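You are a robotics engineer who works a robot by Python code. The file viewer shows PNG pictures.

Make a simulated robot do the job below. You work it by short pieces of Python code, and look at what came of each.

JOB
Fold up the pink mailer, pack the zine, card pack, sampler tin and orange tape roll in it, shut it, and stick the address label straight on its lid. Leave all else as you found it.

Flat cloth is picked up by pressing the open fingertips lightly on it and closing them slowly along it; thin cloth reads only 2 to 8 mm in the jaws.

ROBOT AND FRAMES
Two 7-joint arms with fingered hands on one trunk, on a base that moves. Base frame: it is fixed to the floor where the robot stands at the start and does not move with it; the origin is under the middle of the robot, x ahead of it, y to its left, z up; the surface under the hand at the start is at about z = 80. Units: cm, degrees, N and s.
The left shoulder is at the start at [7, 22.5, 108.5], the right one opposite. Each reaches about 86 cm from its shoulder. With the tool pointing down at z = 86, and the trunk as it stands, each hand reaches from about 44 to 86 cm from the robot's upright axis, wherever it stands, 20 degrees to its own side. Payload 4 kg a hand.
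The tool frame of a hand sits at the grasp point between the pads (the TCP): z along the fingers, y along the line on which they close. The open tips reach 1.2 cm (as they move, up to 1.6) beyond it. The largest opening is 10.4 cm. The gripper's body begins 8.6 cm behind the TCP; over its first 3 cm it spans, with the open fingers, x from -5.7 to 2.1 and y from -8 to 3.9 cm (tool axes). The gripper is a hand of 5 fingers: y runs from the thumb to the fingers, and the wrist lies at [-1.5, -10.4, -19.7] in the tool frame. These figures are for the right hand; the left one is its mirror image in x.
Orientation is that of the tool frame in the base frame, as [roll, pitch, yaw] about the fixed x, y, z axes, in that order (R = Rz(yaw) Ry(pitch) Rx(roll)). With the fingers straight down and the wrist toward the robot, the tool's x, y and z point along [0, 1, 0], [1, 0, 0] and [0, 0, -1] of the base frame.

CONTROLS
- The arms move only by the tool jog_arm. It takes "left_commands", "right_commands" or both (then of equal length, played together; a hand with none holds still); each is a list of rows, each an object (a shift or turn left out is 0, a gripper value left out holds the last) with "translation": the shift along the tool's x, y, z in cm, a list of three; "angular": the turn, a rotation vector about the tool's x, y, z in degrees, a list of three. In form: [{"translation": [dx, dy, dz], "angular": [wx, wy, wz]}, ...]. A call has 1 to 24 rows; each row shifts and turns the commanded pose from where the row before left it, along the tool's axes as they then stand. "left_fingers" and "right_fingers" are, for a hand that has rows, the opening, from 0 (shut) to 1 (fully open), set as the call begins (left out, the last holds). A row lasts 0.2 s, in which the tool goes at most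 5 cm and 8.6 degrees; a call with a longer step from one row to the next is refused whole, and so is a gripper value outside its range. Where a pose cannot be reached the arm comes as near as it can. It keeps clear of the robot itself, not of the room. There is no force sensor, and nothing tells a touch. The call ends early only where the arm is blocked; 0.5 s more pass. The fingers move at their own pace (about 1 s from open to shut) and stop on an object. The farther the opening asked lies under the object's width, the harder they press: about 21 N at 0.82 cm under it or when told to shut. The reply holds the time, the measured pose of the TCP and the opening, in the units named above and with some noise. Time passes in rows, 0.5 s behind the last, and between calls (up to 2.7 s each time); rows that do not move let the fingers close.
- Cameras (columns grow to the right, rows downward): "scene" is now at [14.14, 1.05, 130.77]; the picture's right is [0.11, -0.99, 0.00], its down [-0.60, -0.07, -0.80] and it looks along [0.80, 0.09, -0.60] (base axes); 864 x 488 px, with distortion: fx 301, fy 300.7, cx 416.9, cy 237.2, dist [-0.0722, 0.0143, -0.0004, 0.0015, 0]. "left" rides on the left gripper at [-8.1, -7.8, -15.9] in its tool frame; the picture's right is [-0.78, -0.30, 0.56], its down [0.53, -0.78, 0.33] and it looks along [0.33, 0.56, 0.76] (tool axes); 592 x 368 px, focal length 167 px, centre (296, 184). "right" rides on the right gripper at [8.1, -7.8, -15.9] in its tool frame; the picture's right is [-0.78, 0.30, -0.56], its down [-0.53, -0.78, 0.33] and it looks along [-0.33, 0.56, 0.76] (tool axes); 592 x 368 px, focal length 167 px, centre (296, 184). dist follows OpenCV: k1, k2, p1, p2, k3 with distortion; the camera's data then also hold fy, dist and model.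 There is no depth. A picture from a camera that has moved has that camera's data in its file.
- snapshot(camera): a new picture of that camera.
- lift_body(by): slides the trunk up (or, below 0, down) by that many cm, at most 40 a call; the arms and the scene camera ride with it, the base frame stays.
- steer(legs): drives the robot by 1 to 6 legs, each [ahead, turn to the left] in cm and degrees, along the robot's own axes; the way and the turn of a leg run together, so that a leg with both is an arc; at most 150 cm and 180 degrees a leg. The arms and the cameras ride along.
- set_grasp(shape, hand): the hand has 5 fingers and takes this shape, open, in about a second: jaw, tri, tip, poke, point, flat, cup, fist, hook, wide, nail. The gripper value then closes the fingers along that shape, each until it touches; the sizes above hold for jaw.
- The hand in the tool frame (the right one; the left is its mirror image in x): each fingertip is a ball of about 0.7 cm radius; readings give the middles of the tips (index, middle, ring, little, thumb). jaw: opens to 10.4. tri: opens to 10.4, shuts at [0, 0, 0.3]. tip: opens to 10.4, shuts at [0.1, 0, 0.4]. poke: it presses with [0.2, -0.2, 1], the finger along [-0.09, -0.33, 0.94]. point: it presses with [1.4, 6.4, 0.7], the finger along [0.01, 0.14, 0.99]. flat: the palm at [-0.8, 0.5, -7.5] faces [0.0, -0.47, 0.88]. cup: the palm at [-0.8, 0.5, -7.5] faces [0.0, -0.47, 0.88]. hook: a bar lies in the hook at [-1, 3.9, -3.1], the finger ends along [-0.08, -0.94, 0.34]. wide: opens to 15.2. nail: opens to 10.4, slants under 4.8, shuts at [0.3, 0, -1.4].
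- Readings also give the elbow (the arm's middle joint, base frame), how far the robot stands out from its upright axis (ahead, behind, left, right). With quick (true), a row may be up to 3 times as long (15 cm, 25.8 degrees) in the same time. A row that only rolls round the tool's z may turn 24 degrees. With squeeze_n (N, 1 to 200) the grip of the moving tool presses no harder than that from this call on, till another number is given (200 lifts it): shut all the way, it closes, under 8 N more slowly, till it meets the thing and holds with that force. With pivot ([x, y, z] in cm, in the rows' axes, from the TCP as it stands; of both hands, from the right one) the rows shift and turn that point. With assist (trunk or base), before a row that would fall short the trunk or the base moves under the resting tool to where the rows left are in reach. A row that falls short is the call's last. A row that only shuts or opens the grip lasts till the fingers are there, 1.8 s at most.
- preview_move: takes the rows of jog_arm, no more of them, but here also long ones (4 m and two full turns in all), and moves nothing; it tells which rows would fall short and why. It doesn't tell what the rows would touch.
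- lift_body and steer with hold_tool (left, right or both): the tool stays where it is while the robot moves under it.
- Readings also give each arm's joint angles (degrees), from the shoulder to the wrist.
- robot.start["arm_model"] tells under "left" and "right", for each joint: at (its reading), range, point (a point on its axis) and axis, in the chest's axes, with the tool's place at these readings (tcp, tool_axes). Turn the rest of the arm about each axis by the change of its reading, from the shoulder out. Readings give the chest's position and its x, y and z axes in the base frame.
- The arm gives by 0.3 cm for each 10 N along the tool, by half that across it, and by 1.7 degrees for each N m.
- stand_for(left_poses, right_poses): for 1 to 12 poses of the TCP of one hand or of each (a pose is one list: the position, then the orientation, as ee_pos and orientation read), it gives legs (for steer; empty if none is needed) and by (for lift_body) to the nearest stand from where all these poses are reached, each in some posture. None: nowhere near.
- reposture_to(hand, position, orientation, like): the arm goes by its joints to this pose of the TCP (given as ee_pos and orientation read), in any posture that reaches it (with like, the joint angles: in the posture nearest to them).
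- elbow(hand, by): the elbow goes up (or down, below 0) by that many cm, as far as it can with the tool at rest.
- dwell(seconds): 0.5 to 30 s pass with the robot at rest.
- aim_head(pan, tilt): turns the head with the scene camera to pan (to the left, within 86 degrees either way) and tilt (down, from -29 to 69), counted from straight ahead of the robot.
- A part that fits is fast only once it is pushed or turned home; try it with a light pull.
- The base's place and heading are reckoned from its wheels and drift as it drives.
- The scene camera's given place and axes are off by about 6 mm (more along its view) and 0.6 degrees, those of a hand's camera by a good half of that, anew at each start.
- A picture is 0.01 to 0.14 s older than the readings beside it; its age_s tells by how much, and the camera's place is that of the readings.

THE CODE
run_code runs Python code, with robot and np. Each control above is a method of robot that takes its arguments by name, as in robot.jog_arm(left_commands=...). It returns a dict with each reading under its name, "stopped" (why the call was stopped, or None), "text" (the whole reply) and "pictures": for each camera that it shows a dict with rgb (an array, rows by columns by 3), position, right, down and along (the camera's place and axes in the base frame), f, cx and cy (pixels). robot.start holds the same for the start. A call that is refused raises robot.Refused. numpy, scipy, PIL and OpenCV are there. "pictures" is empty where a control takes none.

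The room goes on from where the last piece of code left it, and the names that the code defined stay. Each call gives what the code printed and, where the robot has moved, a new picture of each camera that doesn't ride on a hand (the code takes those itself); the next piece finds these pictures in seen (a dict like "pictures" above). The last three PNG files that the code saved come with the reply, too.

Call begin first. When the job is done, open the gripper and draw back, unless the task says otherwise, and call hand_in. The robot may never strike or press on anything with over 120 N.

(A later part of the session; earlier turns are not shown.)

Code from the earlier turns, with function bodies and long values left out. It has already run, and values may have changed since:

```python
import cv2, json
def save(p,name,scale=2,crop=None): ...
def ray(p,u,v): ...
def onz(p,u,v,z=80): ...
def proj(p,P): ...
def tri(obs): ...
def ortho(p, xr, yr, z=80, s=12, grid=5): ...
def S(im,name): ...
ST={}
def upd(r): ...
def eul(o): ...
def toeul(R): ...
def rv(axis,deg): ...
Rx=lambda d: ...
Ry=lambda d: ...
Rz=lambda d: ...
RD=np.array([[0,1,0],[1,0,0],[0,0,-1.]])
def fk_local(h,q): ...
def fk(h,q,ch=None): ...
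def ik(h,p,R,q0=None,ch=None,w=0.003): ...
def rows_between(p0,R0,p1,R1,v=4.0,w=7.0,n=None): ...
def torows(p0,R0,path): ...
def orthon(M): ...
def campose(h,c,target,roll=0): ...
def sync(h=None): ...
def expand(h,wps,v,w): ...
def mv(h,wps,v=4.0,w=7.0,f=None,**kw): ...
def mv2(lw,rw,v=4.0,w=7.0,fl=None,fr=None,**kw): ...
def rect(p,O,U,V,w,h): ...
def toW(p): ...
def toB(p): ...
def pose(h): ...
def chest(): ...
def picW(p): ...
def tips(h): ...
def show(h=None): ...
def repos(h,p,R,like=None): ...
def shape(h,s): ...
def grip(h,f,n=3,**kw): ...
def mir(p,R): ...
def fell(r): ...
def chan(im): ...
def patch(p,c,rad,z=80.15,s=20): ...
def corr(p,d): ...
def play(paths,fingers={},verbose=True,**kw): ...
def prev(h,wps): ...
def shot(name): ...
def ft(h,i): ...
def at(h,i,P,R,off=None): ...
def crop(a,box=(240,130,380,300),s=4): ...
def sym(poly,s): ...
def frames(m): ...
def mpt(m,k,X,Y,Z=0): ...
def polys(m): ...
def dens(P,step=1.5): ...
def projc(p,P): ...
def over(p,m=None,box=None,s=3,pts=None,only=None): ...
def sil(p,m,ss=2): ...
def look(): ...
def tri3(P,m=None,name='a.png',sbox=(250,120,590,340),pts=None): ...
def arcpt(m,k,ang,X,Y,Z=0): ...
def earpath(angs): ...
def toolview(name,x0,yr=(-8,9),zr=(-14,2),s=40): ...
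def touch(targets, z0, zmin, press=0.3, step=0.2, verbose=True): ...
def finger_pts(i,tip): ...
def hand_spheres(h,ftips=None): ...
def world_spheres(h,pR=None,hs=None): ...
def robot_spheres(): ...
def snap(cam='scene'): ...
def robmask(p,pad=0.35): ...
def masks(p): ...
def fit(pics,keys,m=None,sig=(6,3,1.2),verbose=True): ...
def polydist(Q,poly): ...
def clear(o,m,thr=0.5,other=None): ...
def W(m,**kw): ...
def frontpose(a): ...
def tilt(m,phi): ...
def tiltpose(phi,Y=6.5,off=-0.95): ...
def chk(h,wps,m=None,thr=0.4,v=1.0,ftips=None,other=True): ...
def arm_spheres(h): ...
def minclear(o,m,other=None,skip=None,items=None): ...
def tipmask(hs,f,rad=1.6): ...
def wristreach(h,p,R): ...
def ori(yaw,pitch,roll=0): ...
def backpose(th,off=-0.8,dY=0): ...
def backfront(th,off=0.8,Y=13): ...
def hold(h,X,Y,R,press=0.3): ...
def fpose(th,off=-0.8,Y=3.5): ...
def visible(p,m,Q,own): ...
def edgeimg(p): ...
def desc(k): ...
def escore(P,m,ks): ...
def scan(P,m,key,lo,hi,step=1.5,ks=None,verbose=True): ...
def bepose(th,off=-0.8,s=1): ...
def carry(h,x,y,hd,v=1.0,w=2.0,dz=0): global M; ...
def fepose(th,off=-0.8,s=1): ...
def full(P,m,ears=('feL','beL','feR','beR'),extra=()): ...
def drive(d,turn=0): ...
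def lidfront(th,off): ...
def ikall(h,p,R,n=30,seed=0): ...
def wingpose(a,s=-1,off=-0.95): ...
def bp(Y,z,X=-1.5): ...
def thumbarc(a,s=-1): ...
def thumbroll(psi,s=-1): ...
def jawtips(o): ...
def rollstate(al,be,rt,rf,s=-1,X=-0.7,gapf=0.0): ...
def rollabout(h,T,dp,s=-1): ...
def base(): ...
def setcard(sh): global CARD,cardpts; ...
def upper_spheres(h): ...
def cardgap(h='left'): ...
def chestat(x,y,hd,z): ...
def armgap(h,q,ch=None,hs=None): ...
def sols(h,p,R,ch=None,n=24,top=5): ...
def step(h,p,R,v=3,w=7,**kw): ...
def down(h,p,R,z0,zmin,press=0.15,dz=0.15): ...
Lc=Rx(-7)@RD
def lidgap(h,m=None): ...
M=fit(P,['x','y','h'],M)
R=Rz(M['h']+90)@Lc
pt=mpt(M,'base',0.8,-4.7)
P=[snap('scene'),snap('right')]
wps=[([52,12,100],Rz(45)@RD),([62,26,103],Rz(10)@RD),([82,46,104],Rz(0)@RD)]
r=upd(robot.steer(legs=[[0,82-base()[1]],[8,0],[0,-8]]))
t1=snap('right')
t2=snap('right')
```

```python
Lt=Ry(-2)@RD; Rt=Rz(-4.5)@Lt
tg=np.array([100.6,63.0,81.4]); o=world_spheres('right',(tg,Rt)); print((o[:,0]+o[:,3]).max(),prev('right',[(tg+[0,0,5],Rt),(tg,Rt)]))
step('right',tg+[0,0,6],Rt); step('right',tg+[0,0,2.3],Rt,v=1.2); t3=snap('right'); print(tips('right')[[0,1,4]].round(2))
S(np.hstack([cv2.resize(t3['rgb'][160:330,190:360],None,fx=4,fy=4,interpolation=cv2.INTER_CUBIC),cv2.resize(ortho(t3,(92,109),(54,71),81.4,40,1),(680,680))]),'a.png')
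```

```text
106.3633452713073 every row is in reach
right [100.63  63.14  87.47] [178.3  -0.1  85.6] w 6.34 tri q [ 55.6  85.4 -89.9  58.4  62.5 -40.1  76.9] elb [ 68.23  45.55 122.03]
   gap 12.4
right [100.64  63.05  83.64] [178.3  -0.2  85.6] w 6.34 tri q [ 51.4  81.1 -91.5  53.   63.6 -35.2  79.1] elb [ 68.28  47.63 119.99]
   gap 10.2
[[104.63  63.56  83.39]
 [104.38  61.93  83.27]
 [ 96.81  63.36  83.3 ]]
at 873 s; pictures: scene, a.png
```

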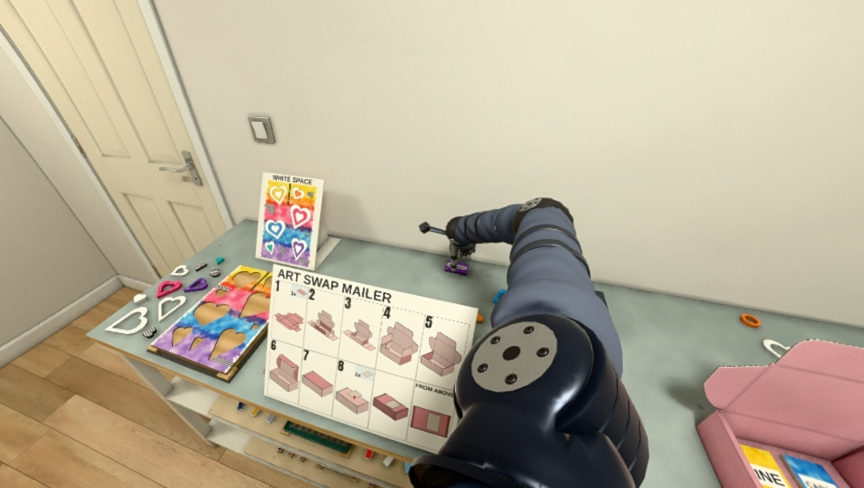

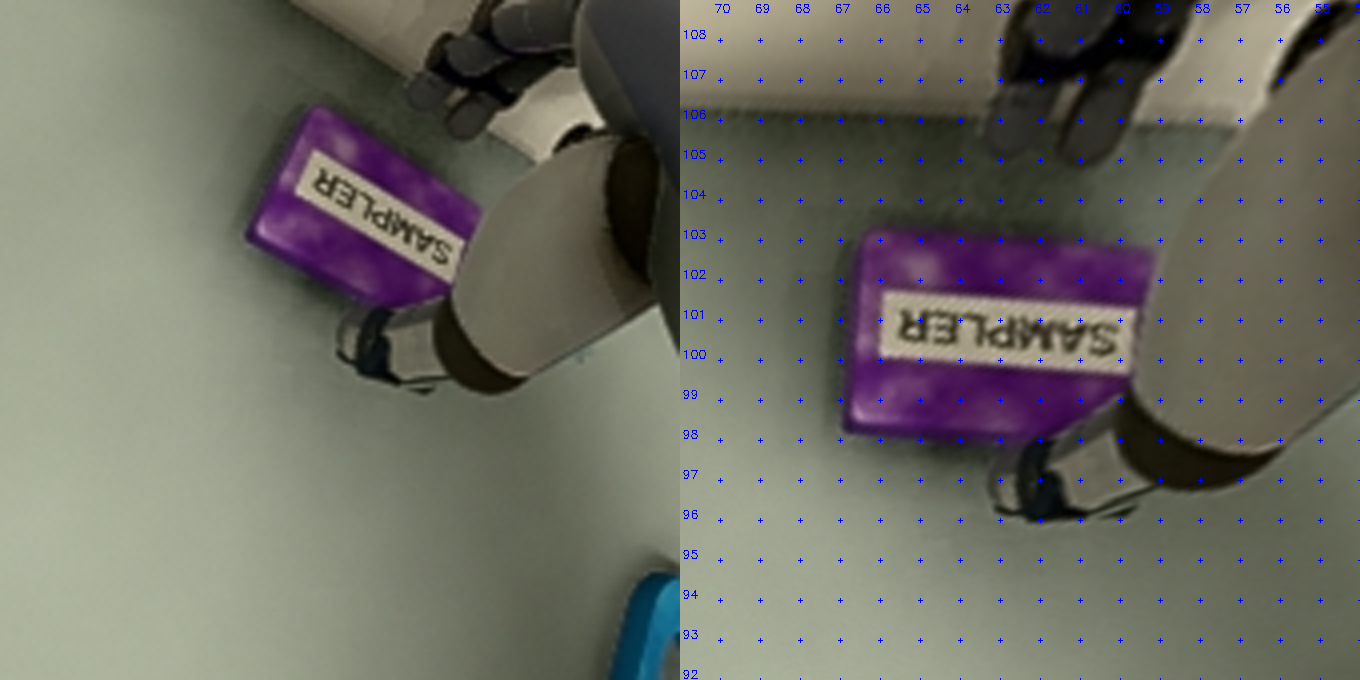

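```python
zc=down('right',[100.55,63.0],Rt,81.7,80.9,press=0.12,dz=0.2)
mv('right',[([100.55,63.0,zc+0.2],Rt)],v=1,verbose=False)
grip('right',0.2,9,squeeze_n=9); print(ST['right_fingertips'])
mv('right',[([100.2,63.0,84],Rt)],v=0.6); t4=snap('right')
if ST['right_width']>4:
    mv('right',[([95,62,92],Rt)],v=2); show('right'); print(cardgap('right'))
t5=snap('right'); S(np.hstack([cv2.resize(p['rgb'][160:330,190:360],None,fx=4,fy=4,interpolation=cv2.INTER_CUBIC) for p in (t4,t5)]),'a.png')
```

```text
0.0
(81.5, np.float64(-0.04), [81.21, 81.09, 81.12])
(81.3, np.float64(-0.08), [80.97, 80.85, 80.88])
(81.1, np.float64(0.09), [80.93, 80.81, 80.85])
(80.9, np.float64(0.28), [80.92, 80.79, 80.85])
right at [100.49  63.13  81.25] [178.3  -0.3  85.7] err [-0.06  0.13  0.15] [0.3 0.3 0.2] w 4.41
[[0.94, 2.72, 0.32], [-0.95, 2.55, 0.48], [-2.55, -0.45, -6.54], [-3.7, -0.54, -7.09], [0.0, -3.49, 0.28]]
right at [100.24  62.98  84.  ] [178.2  -0.1  85.8] err [ 0.04 -0.02  0.  ] [0.1 0.2 0.3] w 4.33
right at [94.87 62.09 91.82] [178.1  -0.2  85.8] err [-0.13  0.09 -0.18] [0.2 0.1 0.3] w 4.33
right [94.87 62.09 91.82] [178.1  -0.2  85.8] w 4.33 tri q [ 53.6  98.2 -83.4  82.1  54.5 -49.7  86.9] elb [ 66.82  39.89 125.52]
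14.8
at 882 s; pictures: scene, a.png
```

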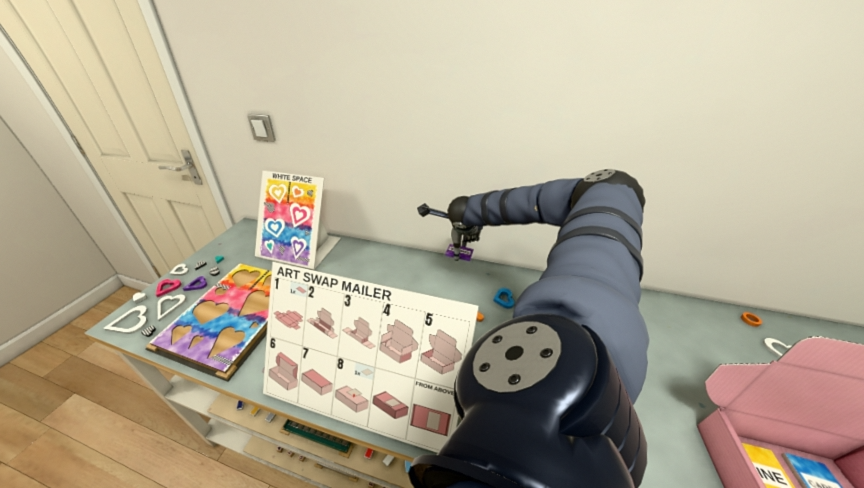

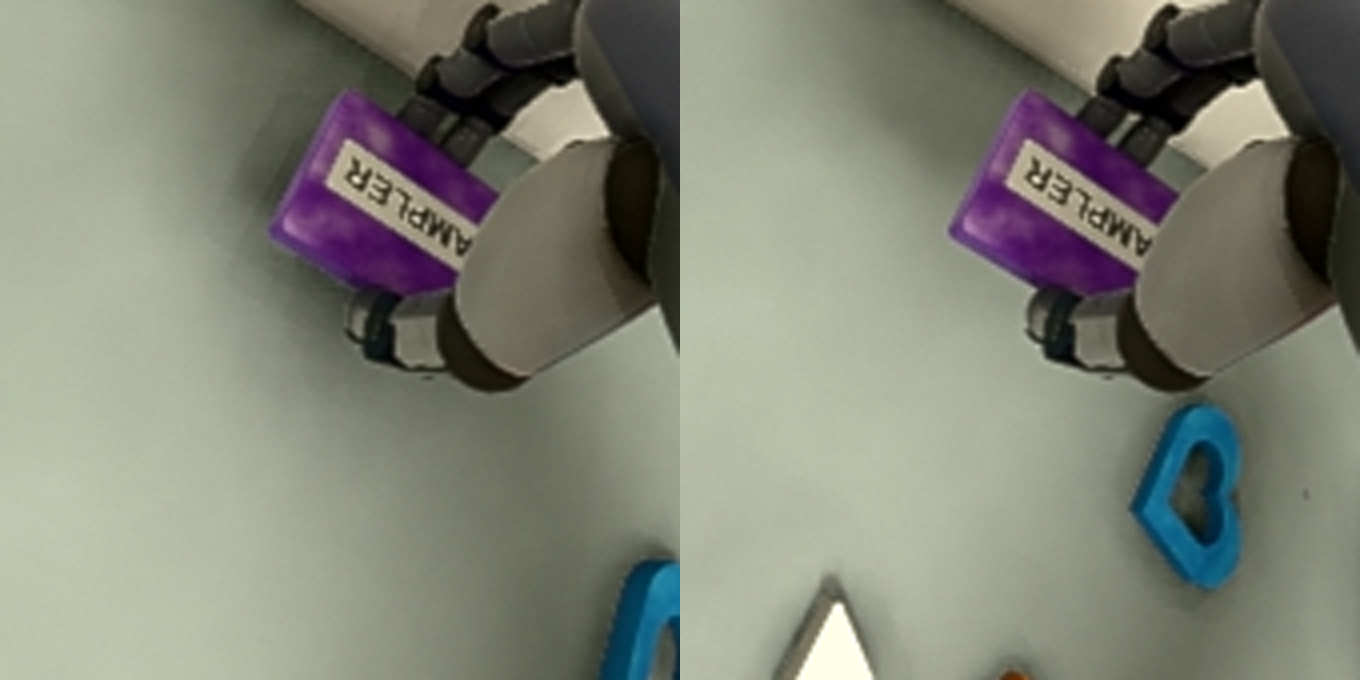

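```python
mv('right',[([86,60,103],Rz(5)@Lt)],v=3); show('right'); print(cardgap('right'))
r=upd(robot.steer(legs=[[0,12],[-14,0],[0,-14]])); sync(); print(r['stopped'],base(),chest()[0]); show('right'); print(cardgap('left'),cardgap('right'),lidgap('right'))
r=upd(robot.steer(legs=[[0,-28]],hold_tool='right')); sync(); print(r['stopped'],base()); show('right'); print(lidgap('right'))
if toW(ST['right_elbow'])[2]<124: upd(robot.elbow(hand='right',by=128-float(toW(ST['right_elbow'])[2])))
r=upd(robot.steer(legs=[[0,-22]],hold_tool='right')); sync(); print(r['stopped'],base()); show('right'); print(lidgap('right'),cardgap('left'))
upd(robot.aim_head(pan=-52,tilt=45))
```

```text
right at [ 86.04  60.05 102.74] [178.   0.  95.] err [ 0.04  0.05 -0.26] [ 0. -0.  0.] w 4.21
right [ 86.04  60.05 102.74] [178.   0.  95.] w 4.21 tri q [ 56.1 118.2 -76.1 109.9  57.9 -56.2  80.9] elb [ 61.56  31.97 132.69]
17.0
None (array([11.1 , 35.76]), 71.89999999999999) [ 11.06  36.08 124.68]
right [ 85.22  42.96 102.78] [178.2   0.   92.6] w 4.26 tri q [ 55.9 118.2 -75.9 109.9  58.1 -56.2  80.9] elb [ 59.67  15.33 132.66]
55.6 18.0 ('tuck:arm', 20.9)
None (array([11.04, 35.76]), 44.3)
right [ 85.08  43.72 102.93] [178.    0.   93.1] w 4.26 tri q [ 63.3  66.9 -59.8  96.6  44.5 -81.4  68.5] elb [ 62.15  12.97 119.17]
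('tuck:arm', 7.7)
None (array([11.01, 36.5 ]), 22.7)
right [ 85.06  44.08 102.66] [178.2  -0.2  93.4] w 4.26 tri q [  98.7   30.2 -109.4   73.7   63.6  -62.1   74. ] elb [ 58.91  15.16 128.06]
('tuck:arm', 16.9) 22.8
at 898 s; pictures: scene
```

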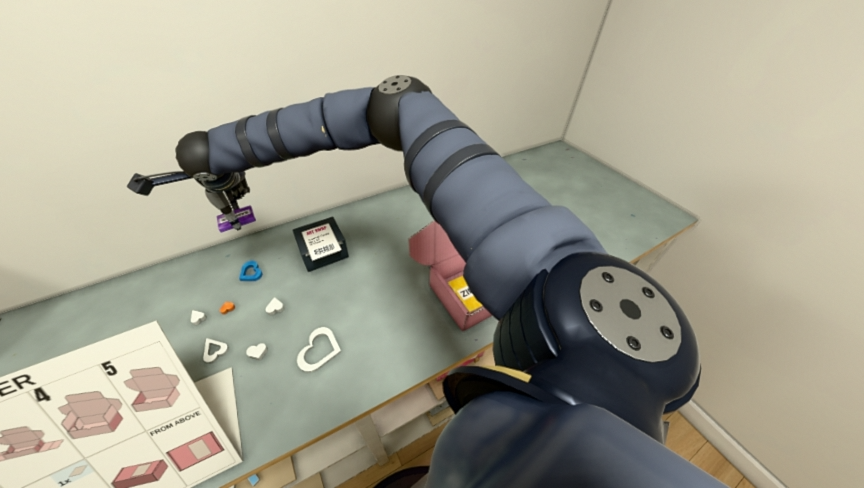

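```python
ok=step('right',[66,28,97],Rz(25)@Lt); print(lidgap('right'))
ok=ok and step('right',[54,12,96],Rz(65)@Lt); print(lidgap('right'))
ok=ok and step('right',[52.5,-1,94],Rz(90)@Lt); print(lidgap('right'))
P=[snap('scene'),snap('right')]
M=fit(P,['x','y','h'],M)
S(over(P[0],M,(380,130,600,350),5),'a.png'); S(over(P[1],M,None,2),'b.png')
```

```text
right [65.99 28.03 97.1 ] [177.7   0.  114.7] w 4.26 tri q [  96.5   74.  -115.5  127.9   40.8  -54.5   70.7] elb [ 48.49  -6.68 125.39]
   gap 23.0
('tuck:arm', 12.7)
right [53.93 11.96 96.21] [177.6   0.3 155.2] w 4.26 tri q [  93.9  117.7 -112.9  129.3  102.   -43.6  -42.4] elb [ 25.12 -14.74 123.17]
   gap 38.2
('tuck:arm', 11.6)
right [52.54 -0.95 94.  ] [177.8   0.  179.9] w 4.3 tri q [  99.2  119.8 -115.3  103.9  122.1  -72.3  -93. ] elb [ 24.18 -15.   122.06]
   gap 48.3
('tuck:arm', 7.5)
{'x': 55.03, 'y': -4.55, 'h': -0.1}
at 904 s; pictures: scene, a.png, b.png
```

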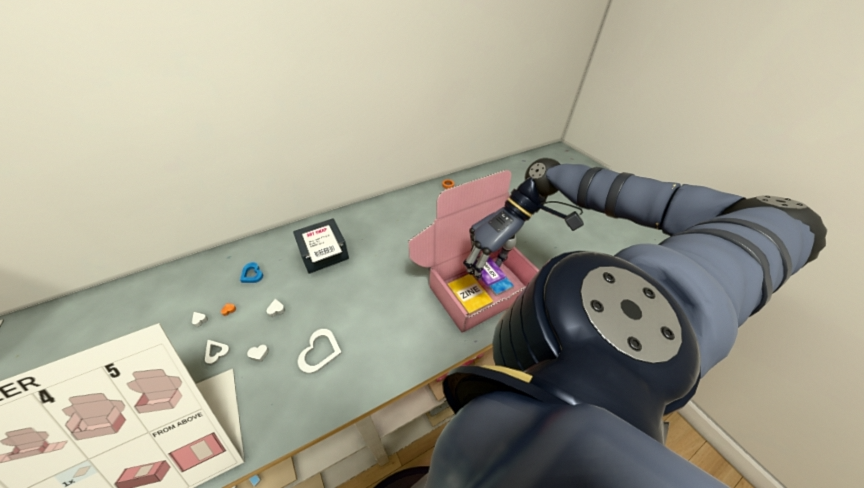

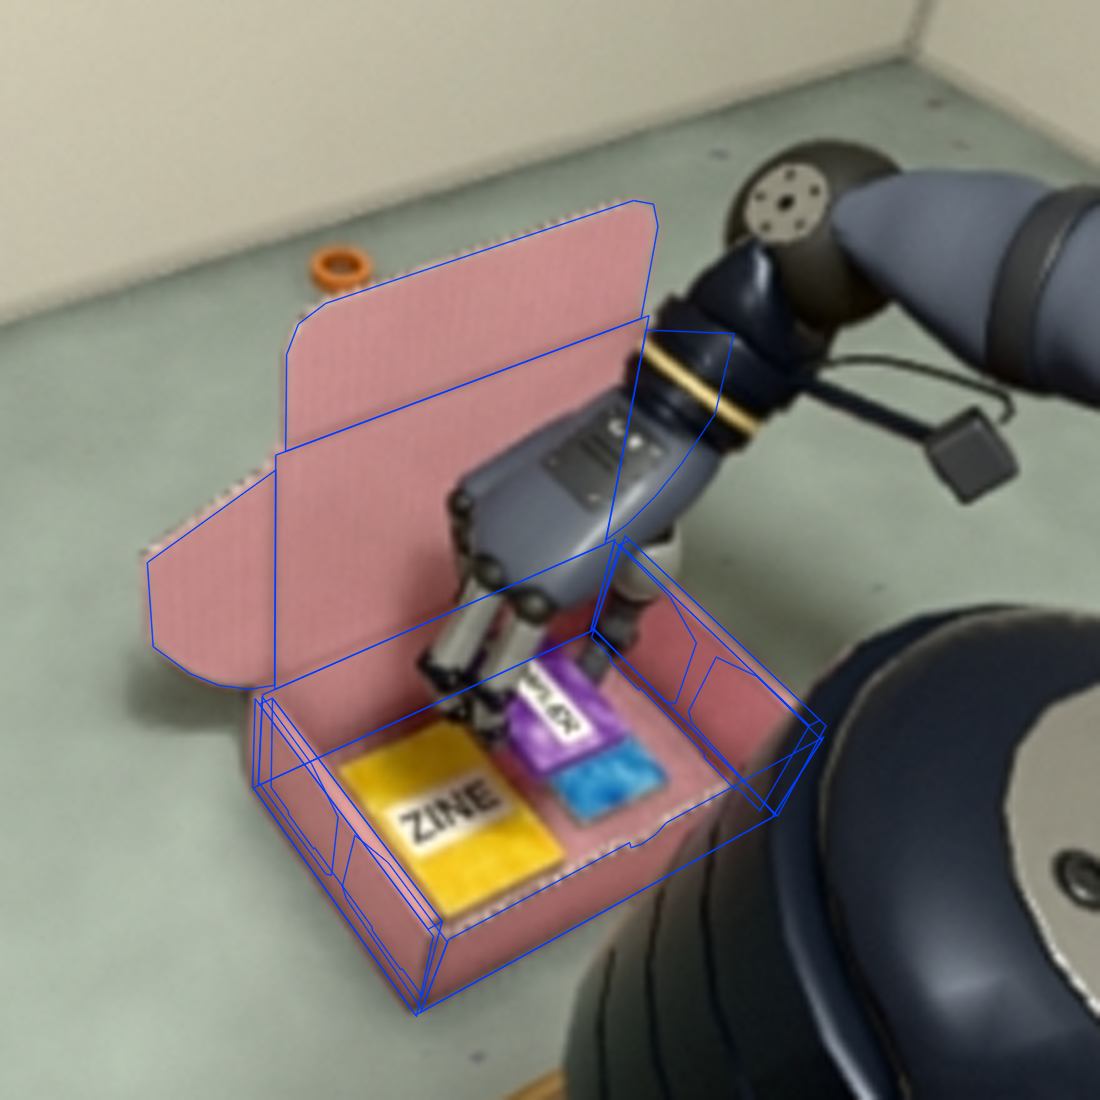

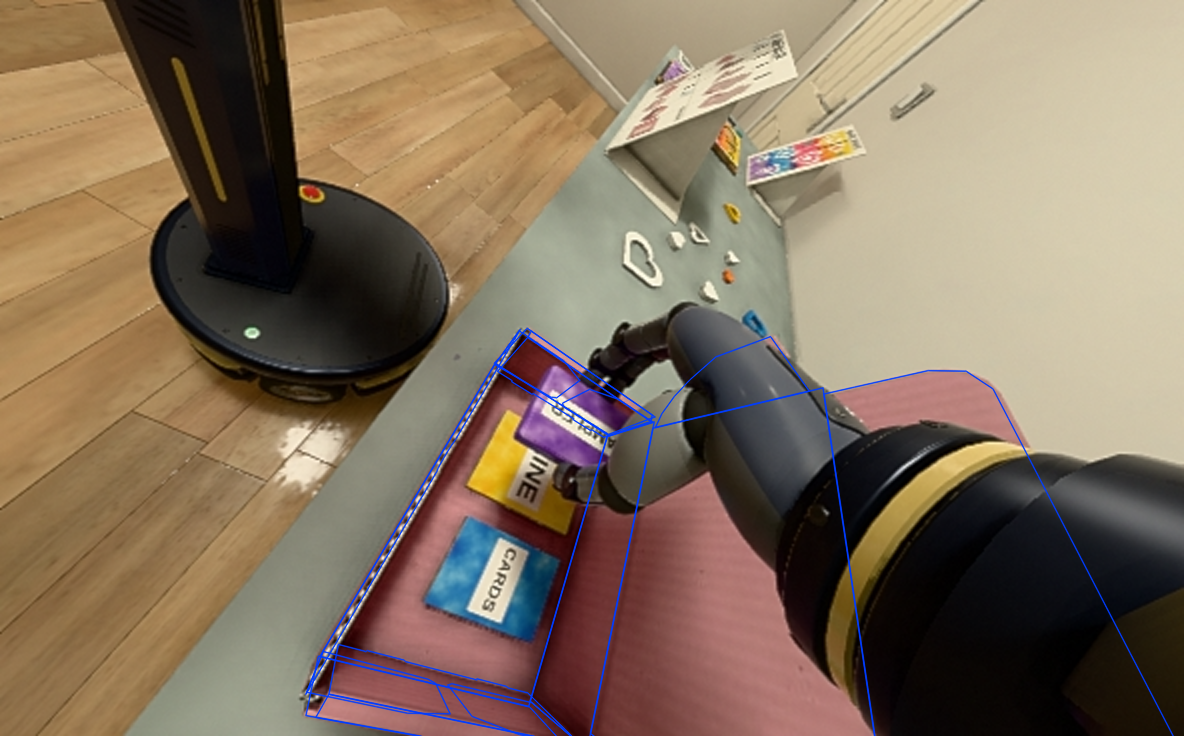

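```python
R=Rz(M['h']+90)@Lt; pt=mpt(M,'base',0.3,3.6)
w1=[([pt[0],pt[1],92],R),([pt[0],pt[1],83.5],R)]
print(chk('right',w1,thr=1.5),prev('right',w1))
mv('right',w1,v=1.8); show('right')
zc=down('right',pt,R,82.8,81.6,press=0.15,dz=0.2)
grip('right',0.56,4)
mv('right',[([pt[0],pt[1],85],R),([pt[0]-0.3,pt[1],90],R),([pt[0]-4,pt[1],97],R)],v=2)
P=[snap('scene'),snap('right')]
S(over(P[0],None,(380,130,600,350),5),'a.png'); S(over(P[1],None,None,2),'b.png')
```

```text
{} every row is in reach
right at [55.49 -1.   83.54] [178.1   0.1 179.9] err [ 0.16 -0.05  0.04] [-0.1 -0.1 -0. ] w 4.31
right [55.49 -1.   83.54] [178.1   0.1 179.9] w 4.31 tri q [ 104.1  105.6 -140.7   89.5  133.8  -56.1 -109.1] elb [ 32.02 -14.32 121.88]
0.09000000000000341
(82.6, np.float64(0.07), [82.51, 82.58, 82.3])
(82.4, np.float64(0.15), [82.39, 82.46, 82.18])
right at [55.36 -0.88 82.65] [178.1   0.1 179.9] err [0.02 0.07 0.25] [-0.1 -0.1 -0. ] w 5.85
right at [51.41 -1.   97.27] [178.1   0.1 179.9] err [ 0.07 -0.05  0.27] [-0.1 -0.1 -0. ] w 5.85
at 913 s; pictures: scene, a.png, b.png
```

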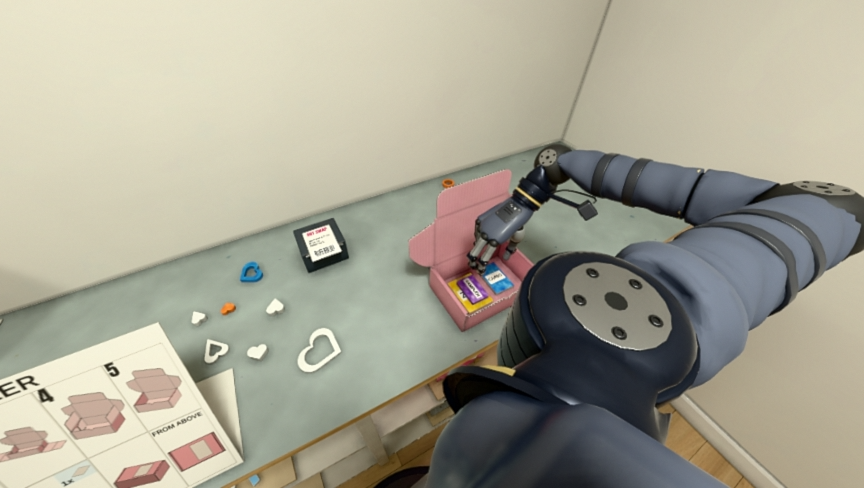

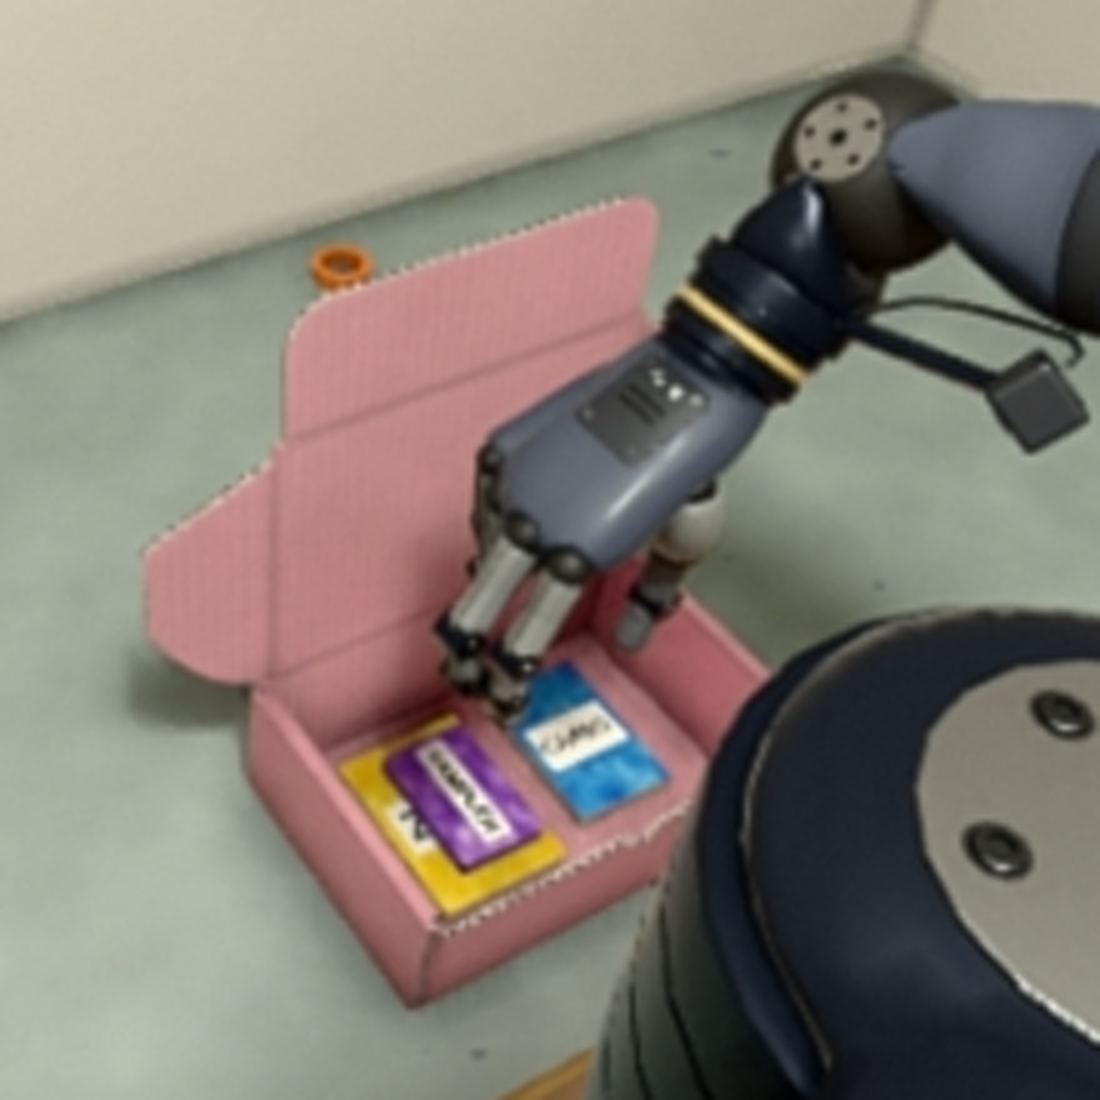

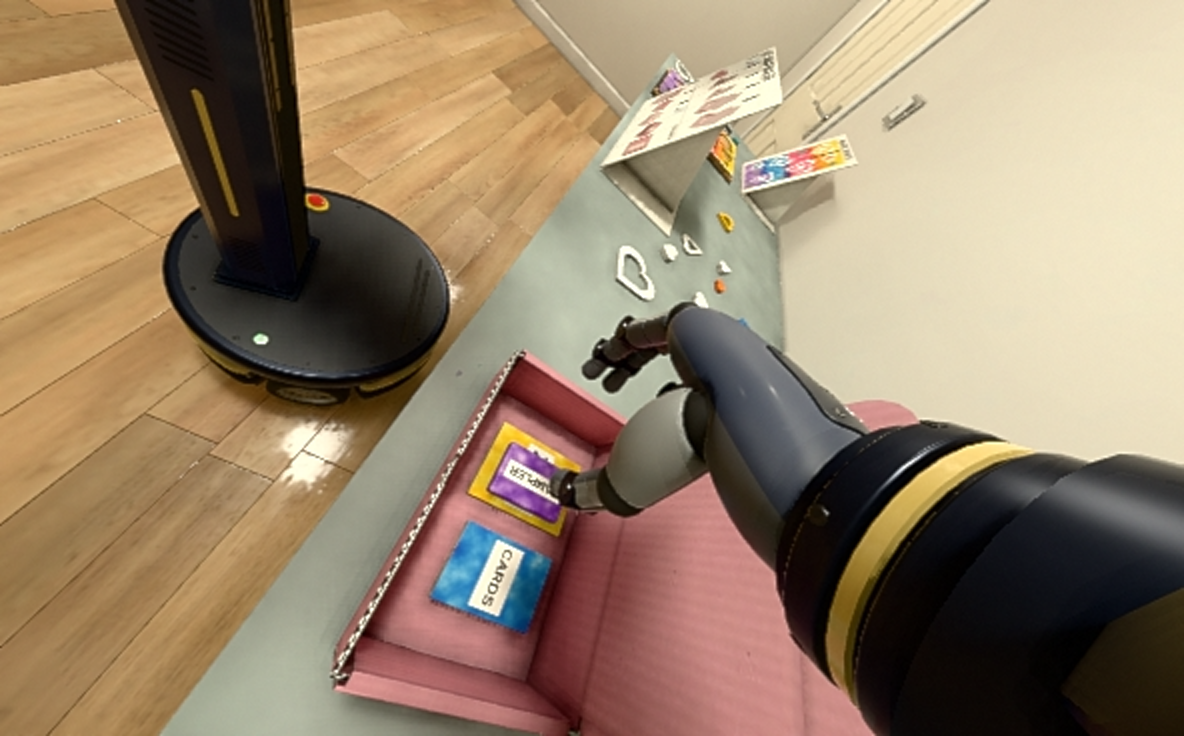

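```python
tp=onz(P[0],448,184,81); print(tp)
def armlid(h,q,ch):
    p,R,pts=fk(h,q,ch); c,C=ch; sh=c+C@[7,22.5 if h=='left' else -22.5,0]; e=pts[3]; w=p+R@np.array([1.5 if h=='left' else -1.5,-10.4,-19.7])
    o=np.vstack([np.array([[*(sh+(e-sh)*t),5.8,8] for t in np.linspace(0,1,12)]),np.array([[*(w+(e-w)*t),4.0+t,8] for t in np.linspace(0,1,14)]),world_spheres(h,(p,R))])
    return min([(v,k) for k,v in clear(o,M,50).items() if not k.startswith('table')])
for by,hd in [(-15,45),(-15,60),(-8,50),(-20,60)]:
    for cz in (118,124.6):
        ch=chestat(11,by,hd,cz)
        for p,yaw,q0 in [([tp[0],tp[1],81.3],0,[70,70,-100,50,80,-50,40]),([56,-9,83],90,[90,100,-110,110,100,-50,-50])]:
            q,e=ik('right',np.array(p),Rz(yaw)@RD,q0,ch); print(by,hd,cz,q.round(),round(e,2),fk('right',q,ch)[2][3].round(),armlid('right',q,ch))
```

```text
[ 98.03 -21.88  81.  ]
-15 45 118 [ 72.  68. -98.  57.  66. -38.  54.] 0.0 [ 63. -37. 113.] (12.0, 'dR:arm')
-15 45 118 [  81.   88. -115.  131.   61.  -28.    6.] 0.01 [ 57. -47. 117.] (1.0, 'lid:palm')
-15 45 124.6 [ 65.  61. -99.  47.  69. -30.  54.] 0.0 [ 63. -34. 117.] (12.3, 'dR:arm')
-15 45 124.6 [  59.   82. -104.  123.   46.  -20.   17.] 0.01 [ 59. -45. 121.] (1.0, 'lid:palm')
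-15 60 118 [  67.   90. -103.   65.   70.  -30.   58.] 0.0 [ 64. -35. 117.] (12.8, 'dR:arm')
-15 60 118 [ 100.  121. -133.  136.   69.  -34.  -14.] 0.0 [ 52. -48. 114.] (1.0, 'lid:palm')
-15 60 124.6 [  57.   82. -105.   56.   73.  -20.   63.] 0.0 [ 65. -32. 121.] (13.0, 'tuck:arm')
-15 60 124.6 [  93.  107. -144.  127.   45.  -16.   10.] 0.02 [ 57. -43. 122.] (1.0, 'lid:palm')
-8 50 118 [  68.   82. -100.   59.   75.  -31.   46.] 0.0 [ 62. -33. 115.] (10.9, 'dR:arm')
-8 50 118 [  90.  114. -126.  133.   81.  -29.  -26.] 0.0 [ 49. -46. 117.] (1.0, 'lid:palm')
-8 50 124.6 [  59.   74. -101.   49.   81.  -22.   45.] 0.0 [ 63. -30. 119.] (11.0, 'tuck:arm')
-8 50 124.6 [  95.  105. -144.  125.   70.  -17.  -20.] 0.01 [ 53. -43. 122.] (1.0, 'lid:palm')
-20 60 118 [  68.   86. -101.   65.   65.  -35.   63.] 0.0 [ 65. -38. 116.] (13.6, 'dR:arm')
-20 60 118 [ 110.  111. -141.  135.   59.  -35.    3.] 0.01 [ 57. -49. 113.] (1.0, 'lid:palm')
-20 60 124.6 [  59.   78. -102.   56.   66.  -26.   68.] 0.0 [ 65. -35. 120.] (14.3, 'dR:arm')
-20 60 124.6 [  93.   94. -144.  126.   23.  -18.   41.] 0.02 [ 62. -43. 123.] (1.0, 'lid:palm')
at 913 s; pictures: none, as the robot has not moved
```

```python
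ok=step('right',[50,0,116],Rz(70)@RD,v=4); print(lidgap('right'))
ok=ok and step('right',[60,5,117],Rz(35)@RD,v=4); print(lidgap('right'))
if ok:
    x,hd=base(); r=upd(robot.steer(legs=[[0,90-hd],[-(x[1]+9),0],[0,-40]])); sync(); print(r['stopped'],base(),chest()[0]); show('right'); show('left'); print(lidgap('right'))
    upd(robot.aim_head(pan=-45,tilt=40))
    s=snap('scene'); M=fit([s],['x','y','h'],M); S(over(s,M,None,1.5),'a.png')
```

```text
right [ 49.89  -0.04 116.27] [179.8   0.2 160.3] w 5.85 tri q [ 85.1 130.5 -67.8 116.3 132.8 -84.7 -56.8] elb [ 18.06 -14.07 127.75]
   gap 48.3
('tuck:arm', 27.7)
right [ 59.9    5.03 117.18] [179.8   0.1 125.4] w 5.85 tri q [ 70.9 121.  -56.1 121.  112.8 -62.7  -9. ] elb [ 24.48 -14.38 131.32]
   gap 47.7
('tuck:arm', 26.4)
None (array([10.29, -9.69]), 49.5) [ 10.29  -9.68 125.08]
right [ 67.83 -15.21 117.22] [179.7   0.2 151.8] w 5.85 tri q [ 70.9 121.3 -56.1 121.3 112.7 -62.4  -8.6] elb [ 45.02 -48.87 131.4 ]
left [ 22.38  39.46 126.88] [-179.7   -0.3  119.9] w 3.64 jaw q [104.2  61.3 -63.  117.6  91.8 -92.8  38. ] elb [-13.4   40.91 130.22]
('tuck:arm', 26.5)
{'x': 54.13, 'y': -5.24, 'h': -0.98}
at 925 s; pictures: scene, a.png
```

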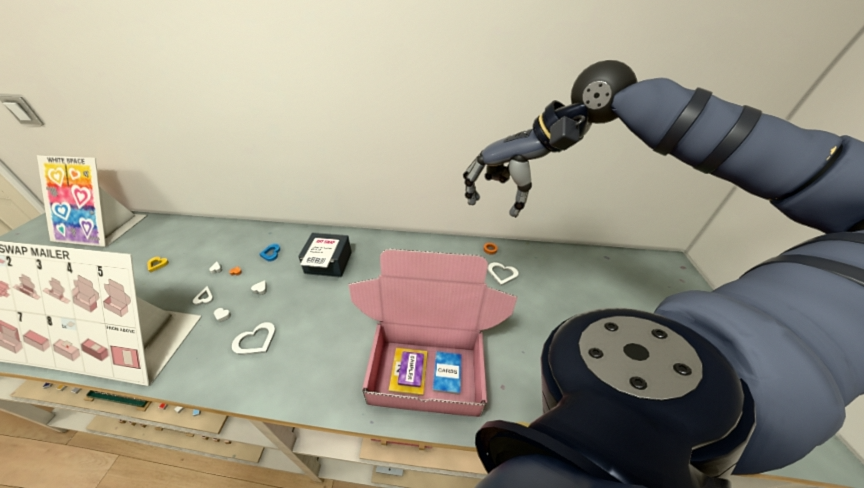

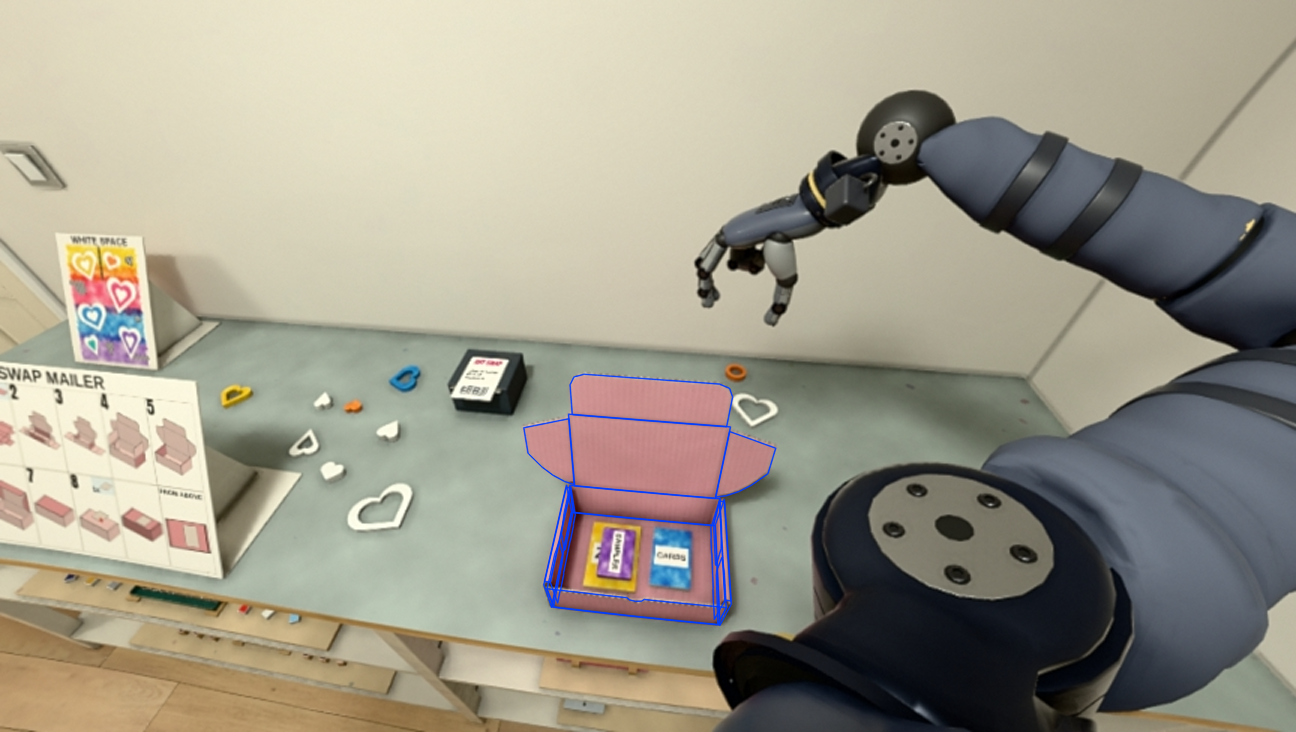

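```python
tp=onz(s,490.5,247.5,81); print(tp)
ok=step('right',[88,-24,112],Rz(20)@RD,v=4); print(lidgap('right'))
ok=ok and step('right',[tp[0]-3,tp[1]-2,97],Rz(0)@RD,v=3); print(lidgap('right')); t1=snap('right')
ok=ok and step('right',[tp[0]-1,tp[1]-1,87],Rz(0)@RD,v=3); print(lidgap('right')); t2=snap('right')
S(np.hstack([ortho(p,(84,110),(-34,-12),81.2,24,1) for p in (t1,t2)]),'b.png'); save(t2,'c.png',2)
```

```text
[ 97.6  -23.74  81.  ]
right [ 88.09 -24.   112.04] [179.9  -0.2 110.3] w 5.85 tri q [ 56.2 108.5 -56.6  89.5  90.4 -55.2  16.7] elb [ 51.86 -44.82 130.97]
   gap 76.0
('tuck:arm', 26.3)
right [ 94.62 -25.67  96.96] [179.8  -0.1  90.3] w 5.85 tri q [ 46.8  93.8 -66.1  74.2  71.8 -41.7  44.3] elb [ 57.14 -39.94 125.68]
   gap 75.0
('tuck:arm', 18.8)
right [ 96.55 -24.66  86.92] [179.9  -0.1  89.9] w 5.85 tri q [ 41.6  81.2 -69.1  59.3  70.5 -32.   44.5] elb [ 60.08 -36.15 120.25]
   gap 74.4
('tuck:arm', 15.0)
at 929 s; pictures: scene, b.png, c.png
```

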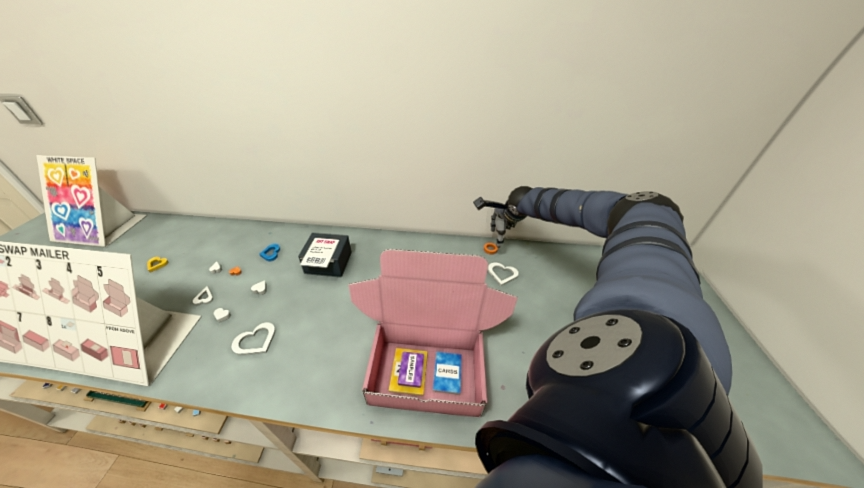

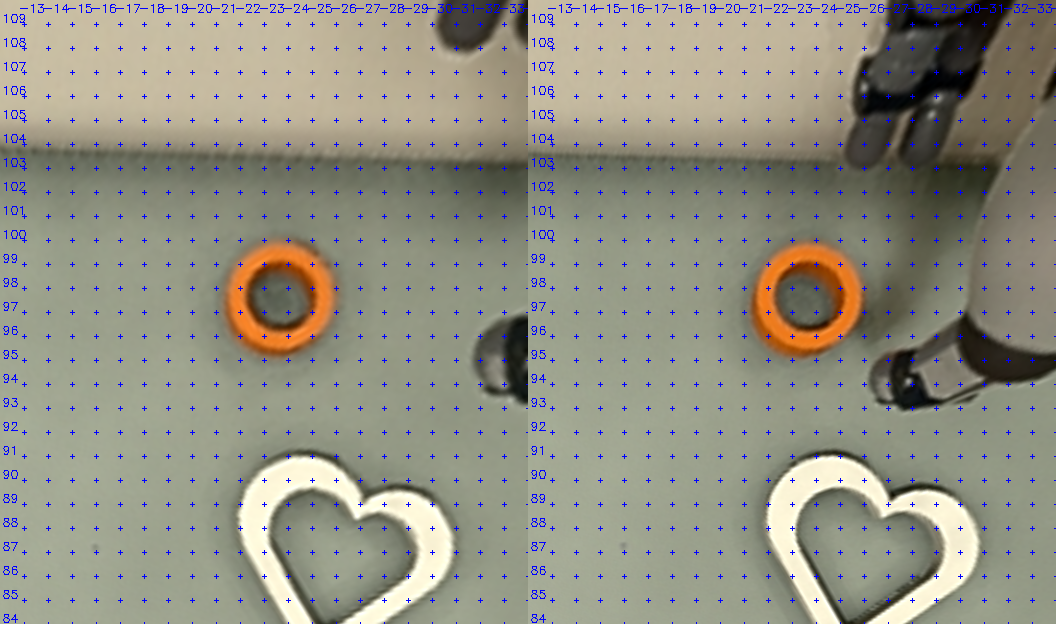

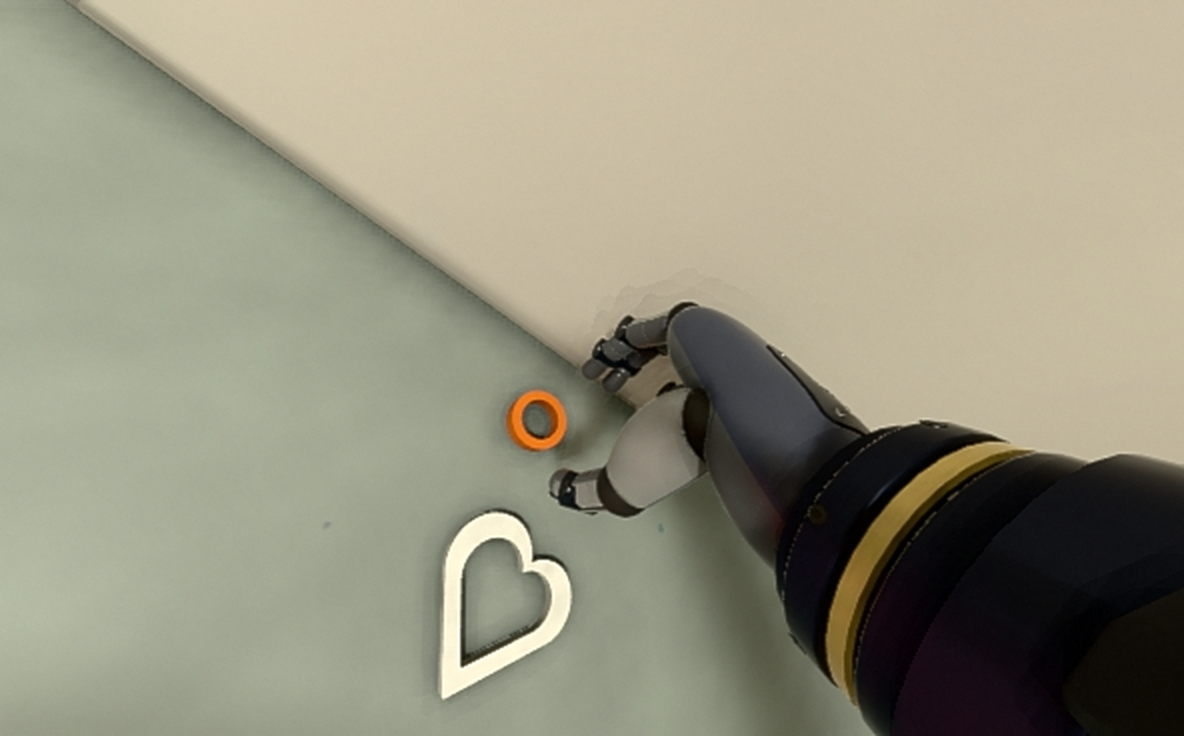

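```python
Rt=Rz(5)@Lt; tg=np.array([97.65,-23.65,81.3]); o=world_spheres('right',(tg,Rt)); print((o[:,0]+o[:,3]).max(),prev('right',[(tg+[0,0,4],Rt),(tg,Rt)]))
step('right',tg+[0,0,3],Rt,v=1.5)
zc=down('right',tg,Rt,81.7,80.9,press=0.12,dz=0.2); t3=snap('right')
mv('right',[([tg[0],tg[1],zc+0.2],Rt)],v=1,verbose=False)
grip('right',0.15,9,squeeze_n=8); print(ST['right_fingertips'])
mv('right',[([tg[0]-0.2,tg[1],84],Rt)],v=0.6); t4=snap('right')
S(np.hstack([cv2.resize(p['rgb'][160:330,190:360],None,fx=4,fy=4,interpolation=cv2.INTER_CUBIC) for p in (t3,t4)]),'a.png')
```

```text
103.4671900500958 every row is in reach
right [ 97.69 -23.6   84.21] [177.9   0.3  95.1] w 5.85 tri q [ 40.1  76.3 -69.1  52.7  73.8 -25.6  35.9] elb [ 60.48 -34.31 118.05]
   gap 74.2
-0.04000000000000625
(81.5, np.float64(0.04), [81.19, 81.28, 81.07])
(81.3, np.float64(0.0), [80.95, 81.05, 80.83])
(81.1, np.float64(0.18), [80.93, 81.02, 80.81])
right at [ 97.65 -23.62  81.28] [177.8   0.3  95.1] err [-0.    0.03 -0.02] [-0.3 -0.2  0.1] w 3.64
[[0.83, 2.46, 0.42], [-0.78, 2.48, 0.32], [-2.44, -0.49, -6.59], [-3.77, -0.55, -7.08], [-0.02, -2.62, 0.26]]
right at [ 97.44 -23.68  83.95] [177.8   0.3  95.1] err [-0.01 -0.03 -0.05] [-0.3 -0.2  0.1] w 3.64
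at 937 s; pictures: scene, a.png
```

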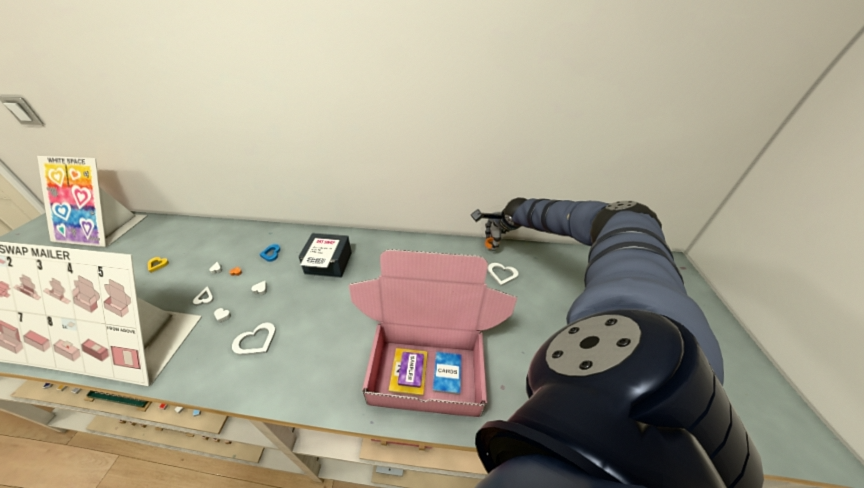

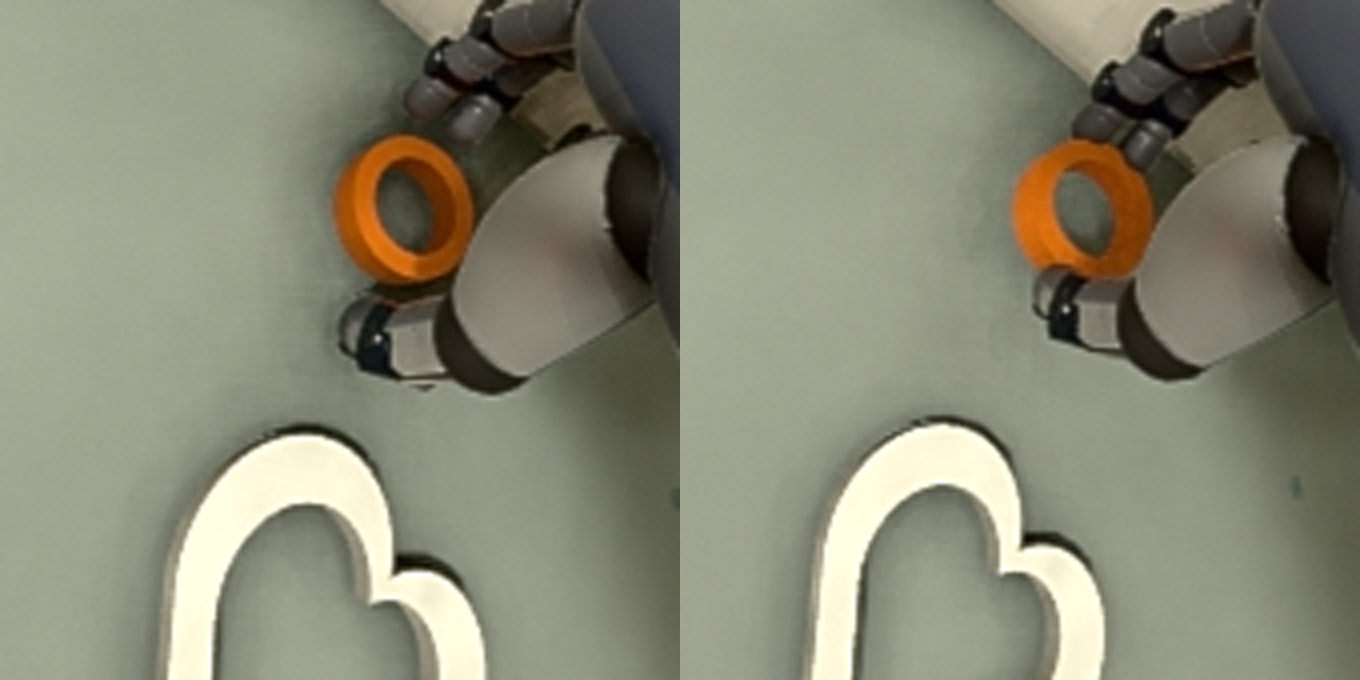

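```python
ok=step('right',[94,-25,94],Rt,v=2.5) and step('right',[76,-38,98],Rz(20)@Lt); print(lidgap('right'))
r=upd(robot.steer(legs=[[-8,0],[0,-50]],hold_tool='right')); sync(); print(r['stopped'],r['text'][-60:],base(),chest()[0]); show('right'); show('left'); print(lidgap('right'),lidgap('left'),cardgap('left'))
upd(robot.aim_head(pan=0,tilt=50))
```

```text
right [ 94.03 -25.05  93.81] [178.2  -0.1  95. ] w 3.64 tri q [ 42.1  93.5 -68.2  75.1  71.  -32.9  44.8] elb [ 57.39 -40.05 125.51]
   gap 74.4
right [ 76.02 -37.97  97.91] [178.3   0.  110. ] w 3.64 tri q [ 60.3 130.1 -98.8 104.  107.7 -16.6  -5.9] elb [ 41.13 -49.63 134.57]
   gap 75.9
('dR:arm', 23.9)
None .0001], [0.0001, 0.0001, 1.0]]
head pan, tilt: [-45.0, 40.0] (array([  5.22, -16.41]), 0.39999999999999947) [  5.15 -16.08 124.99]
right [ 76.19 -37.48  97.9 ] [178.3   0.3 110.7] w 3.64 tri q [ 65.1  34.4 -58.6  69.5  59.3 -59.    8.5] elb [ 38.   -55.63 114.08]
left [ 50.34   6.72 126.81] [-179.5   -0.4   70.5] w 3.64 jaw q [103.8  61.  -62.5 117.5  91.7 -93.2  38. ] elb [ 28.65  34.78 130.01]
Traceback (most recent call last):
  File "code128", line 2, in <module>
    r=upd(robot.steer(legs=[[-8,0],[0,-50]],hold_tool='right')); sync(); print(r['stopped'],r['text'][-60:],base(),chest()[0]); show('right'); show('left'); print(lidgap('right'),lidgap('left'),cardgap('left'))
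                                                                                                                                                                                   ~~~~~~^^^^^^^^
  File "code115", line 2, in lidgap
    o=np.vstack([arm_spheres(h),upper_spheres(h)]); c=clear(o,m or M,30); return min(c.items(),key=lambda x:x[1])
                                                                                 ~~~^^^^^^^^^^^^^^^^^^^^^^^^^^^^^
ValueError: min() iterable argument is empty
at 951 s; pictures: scene
```

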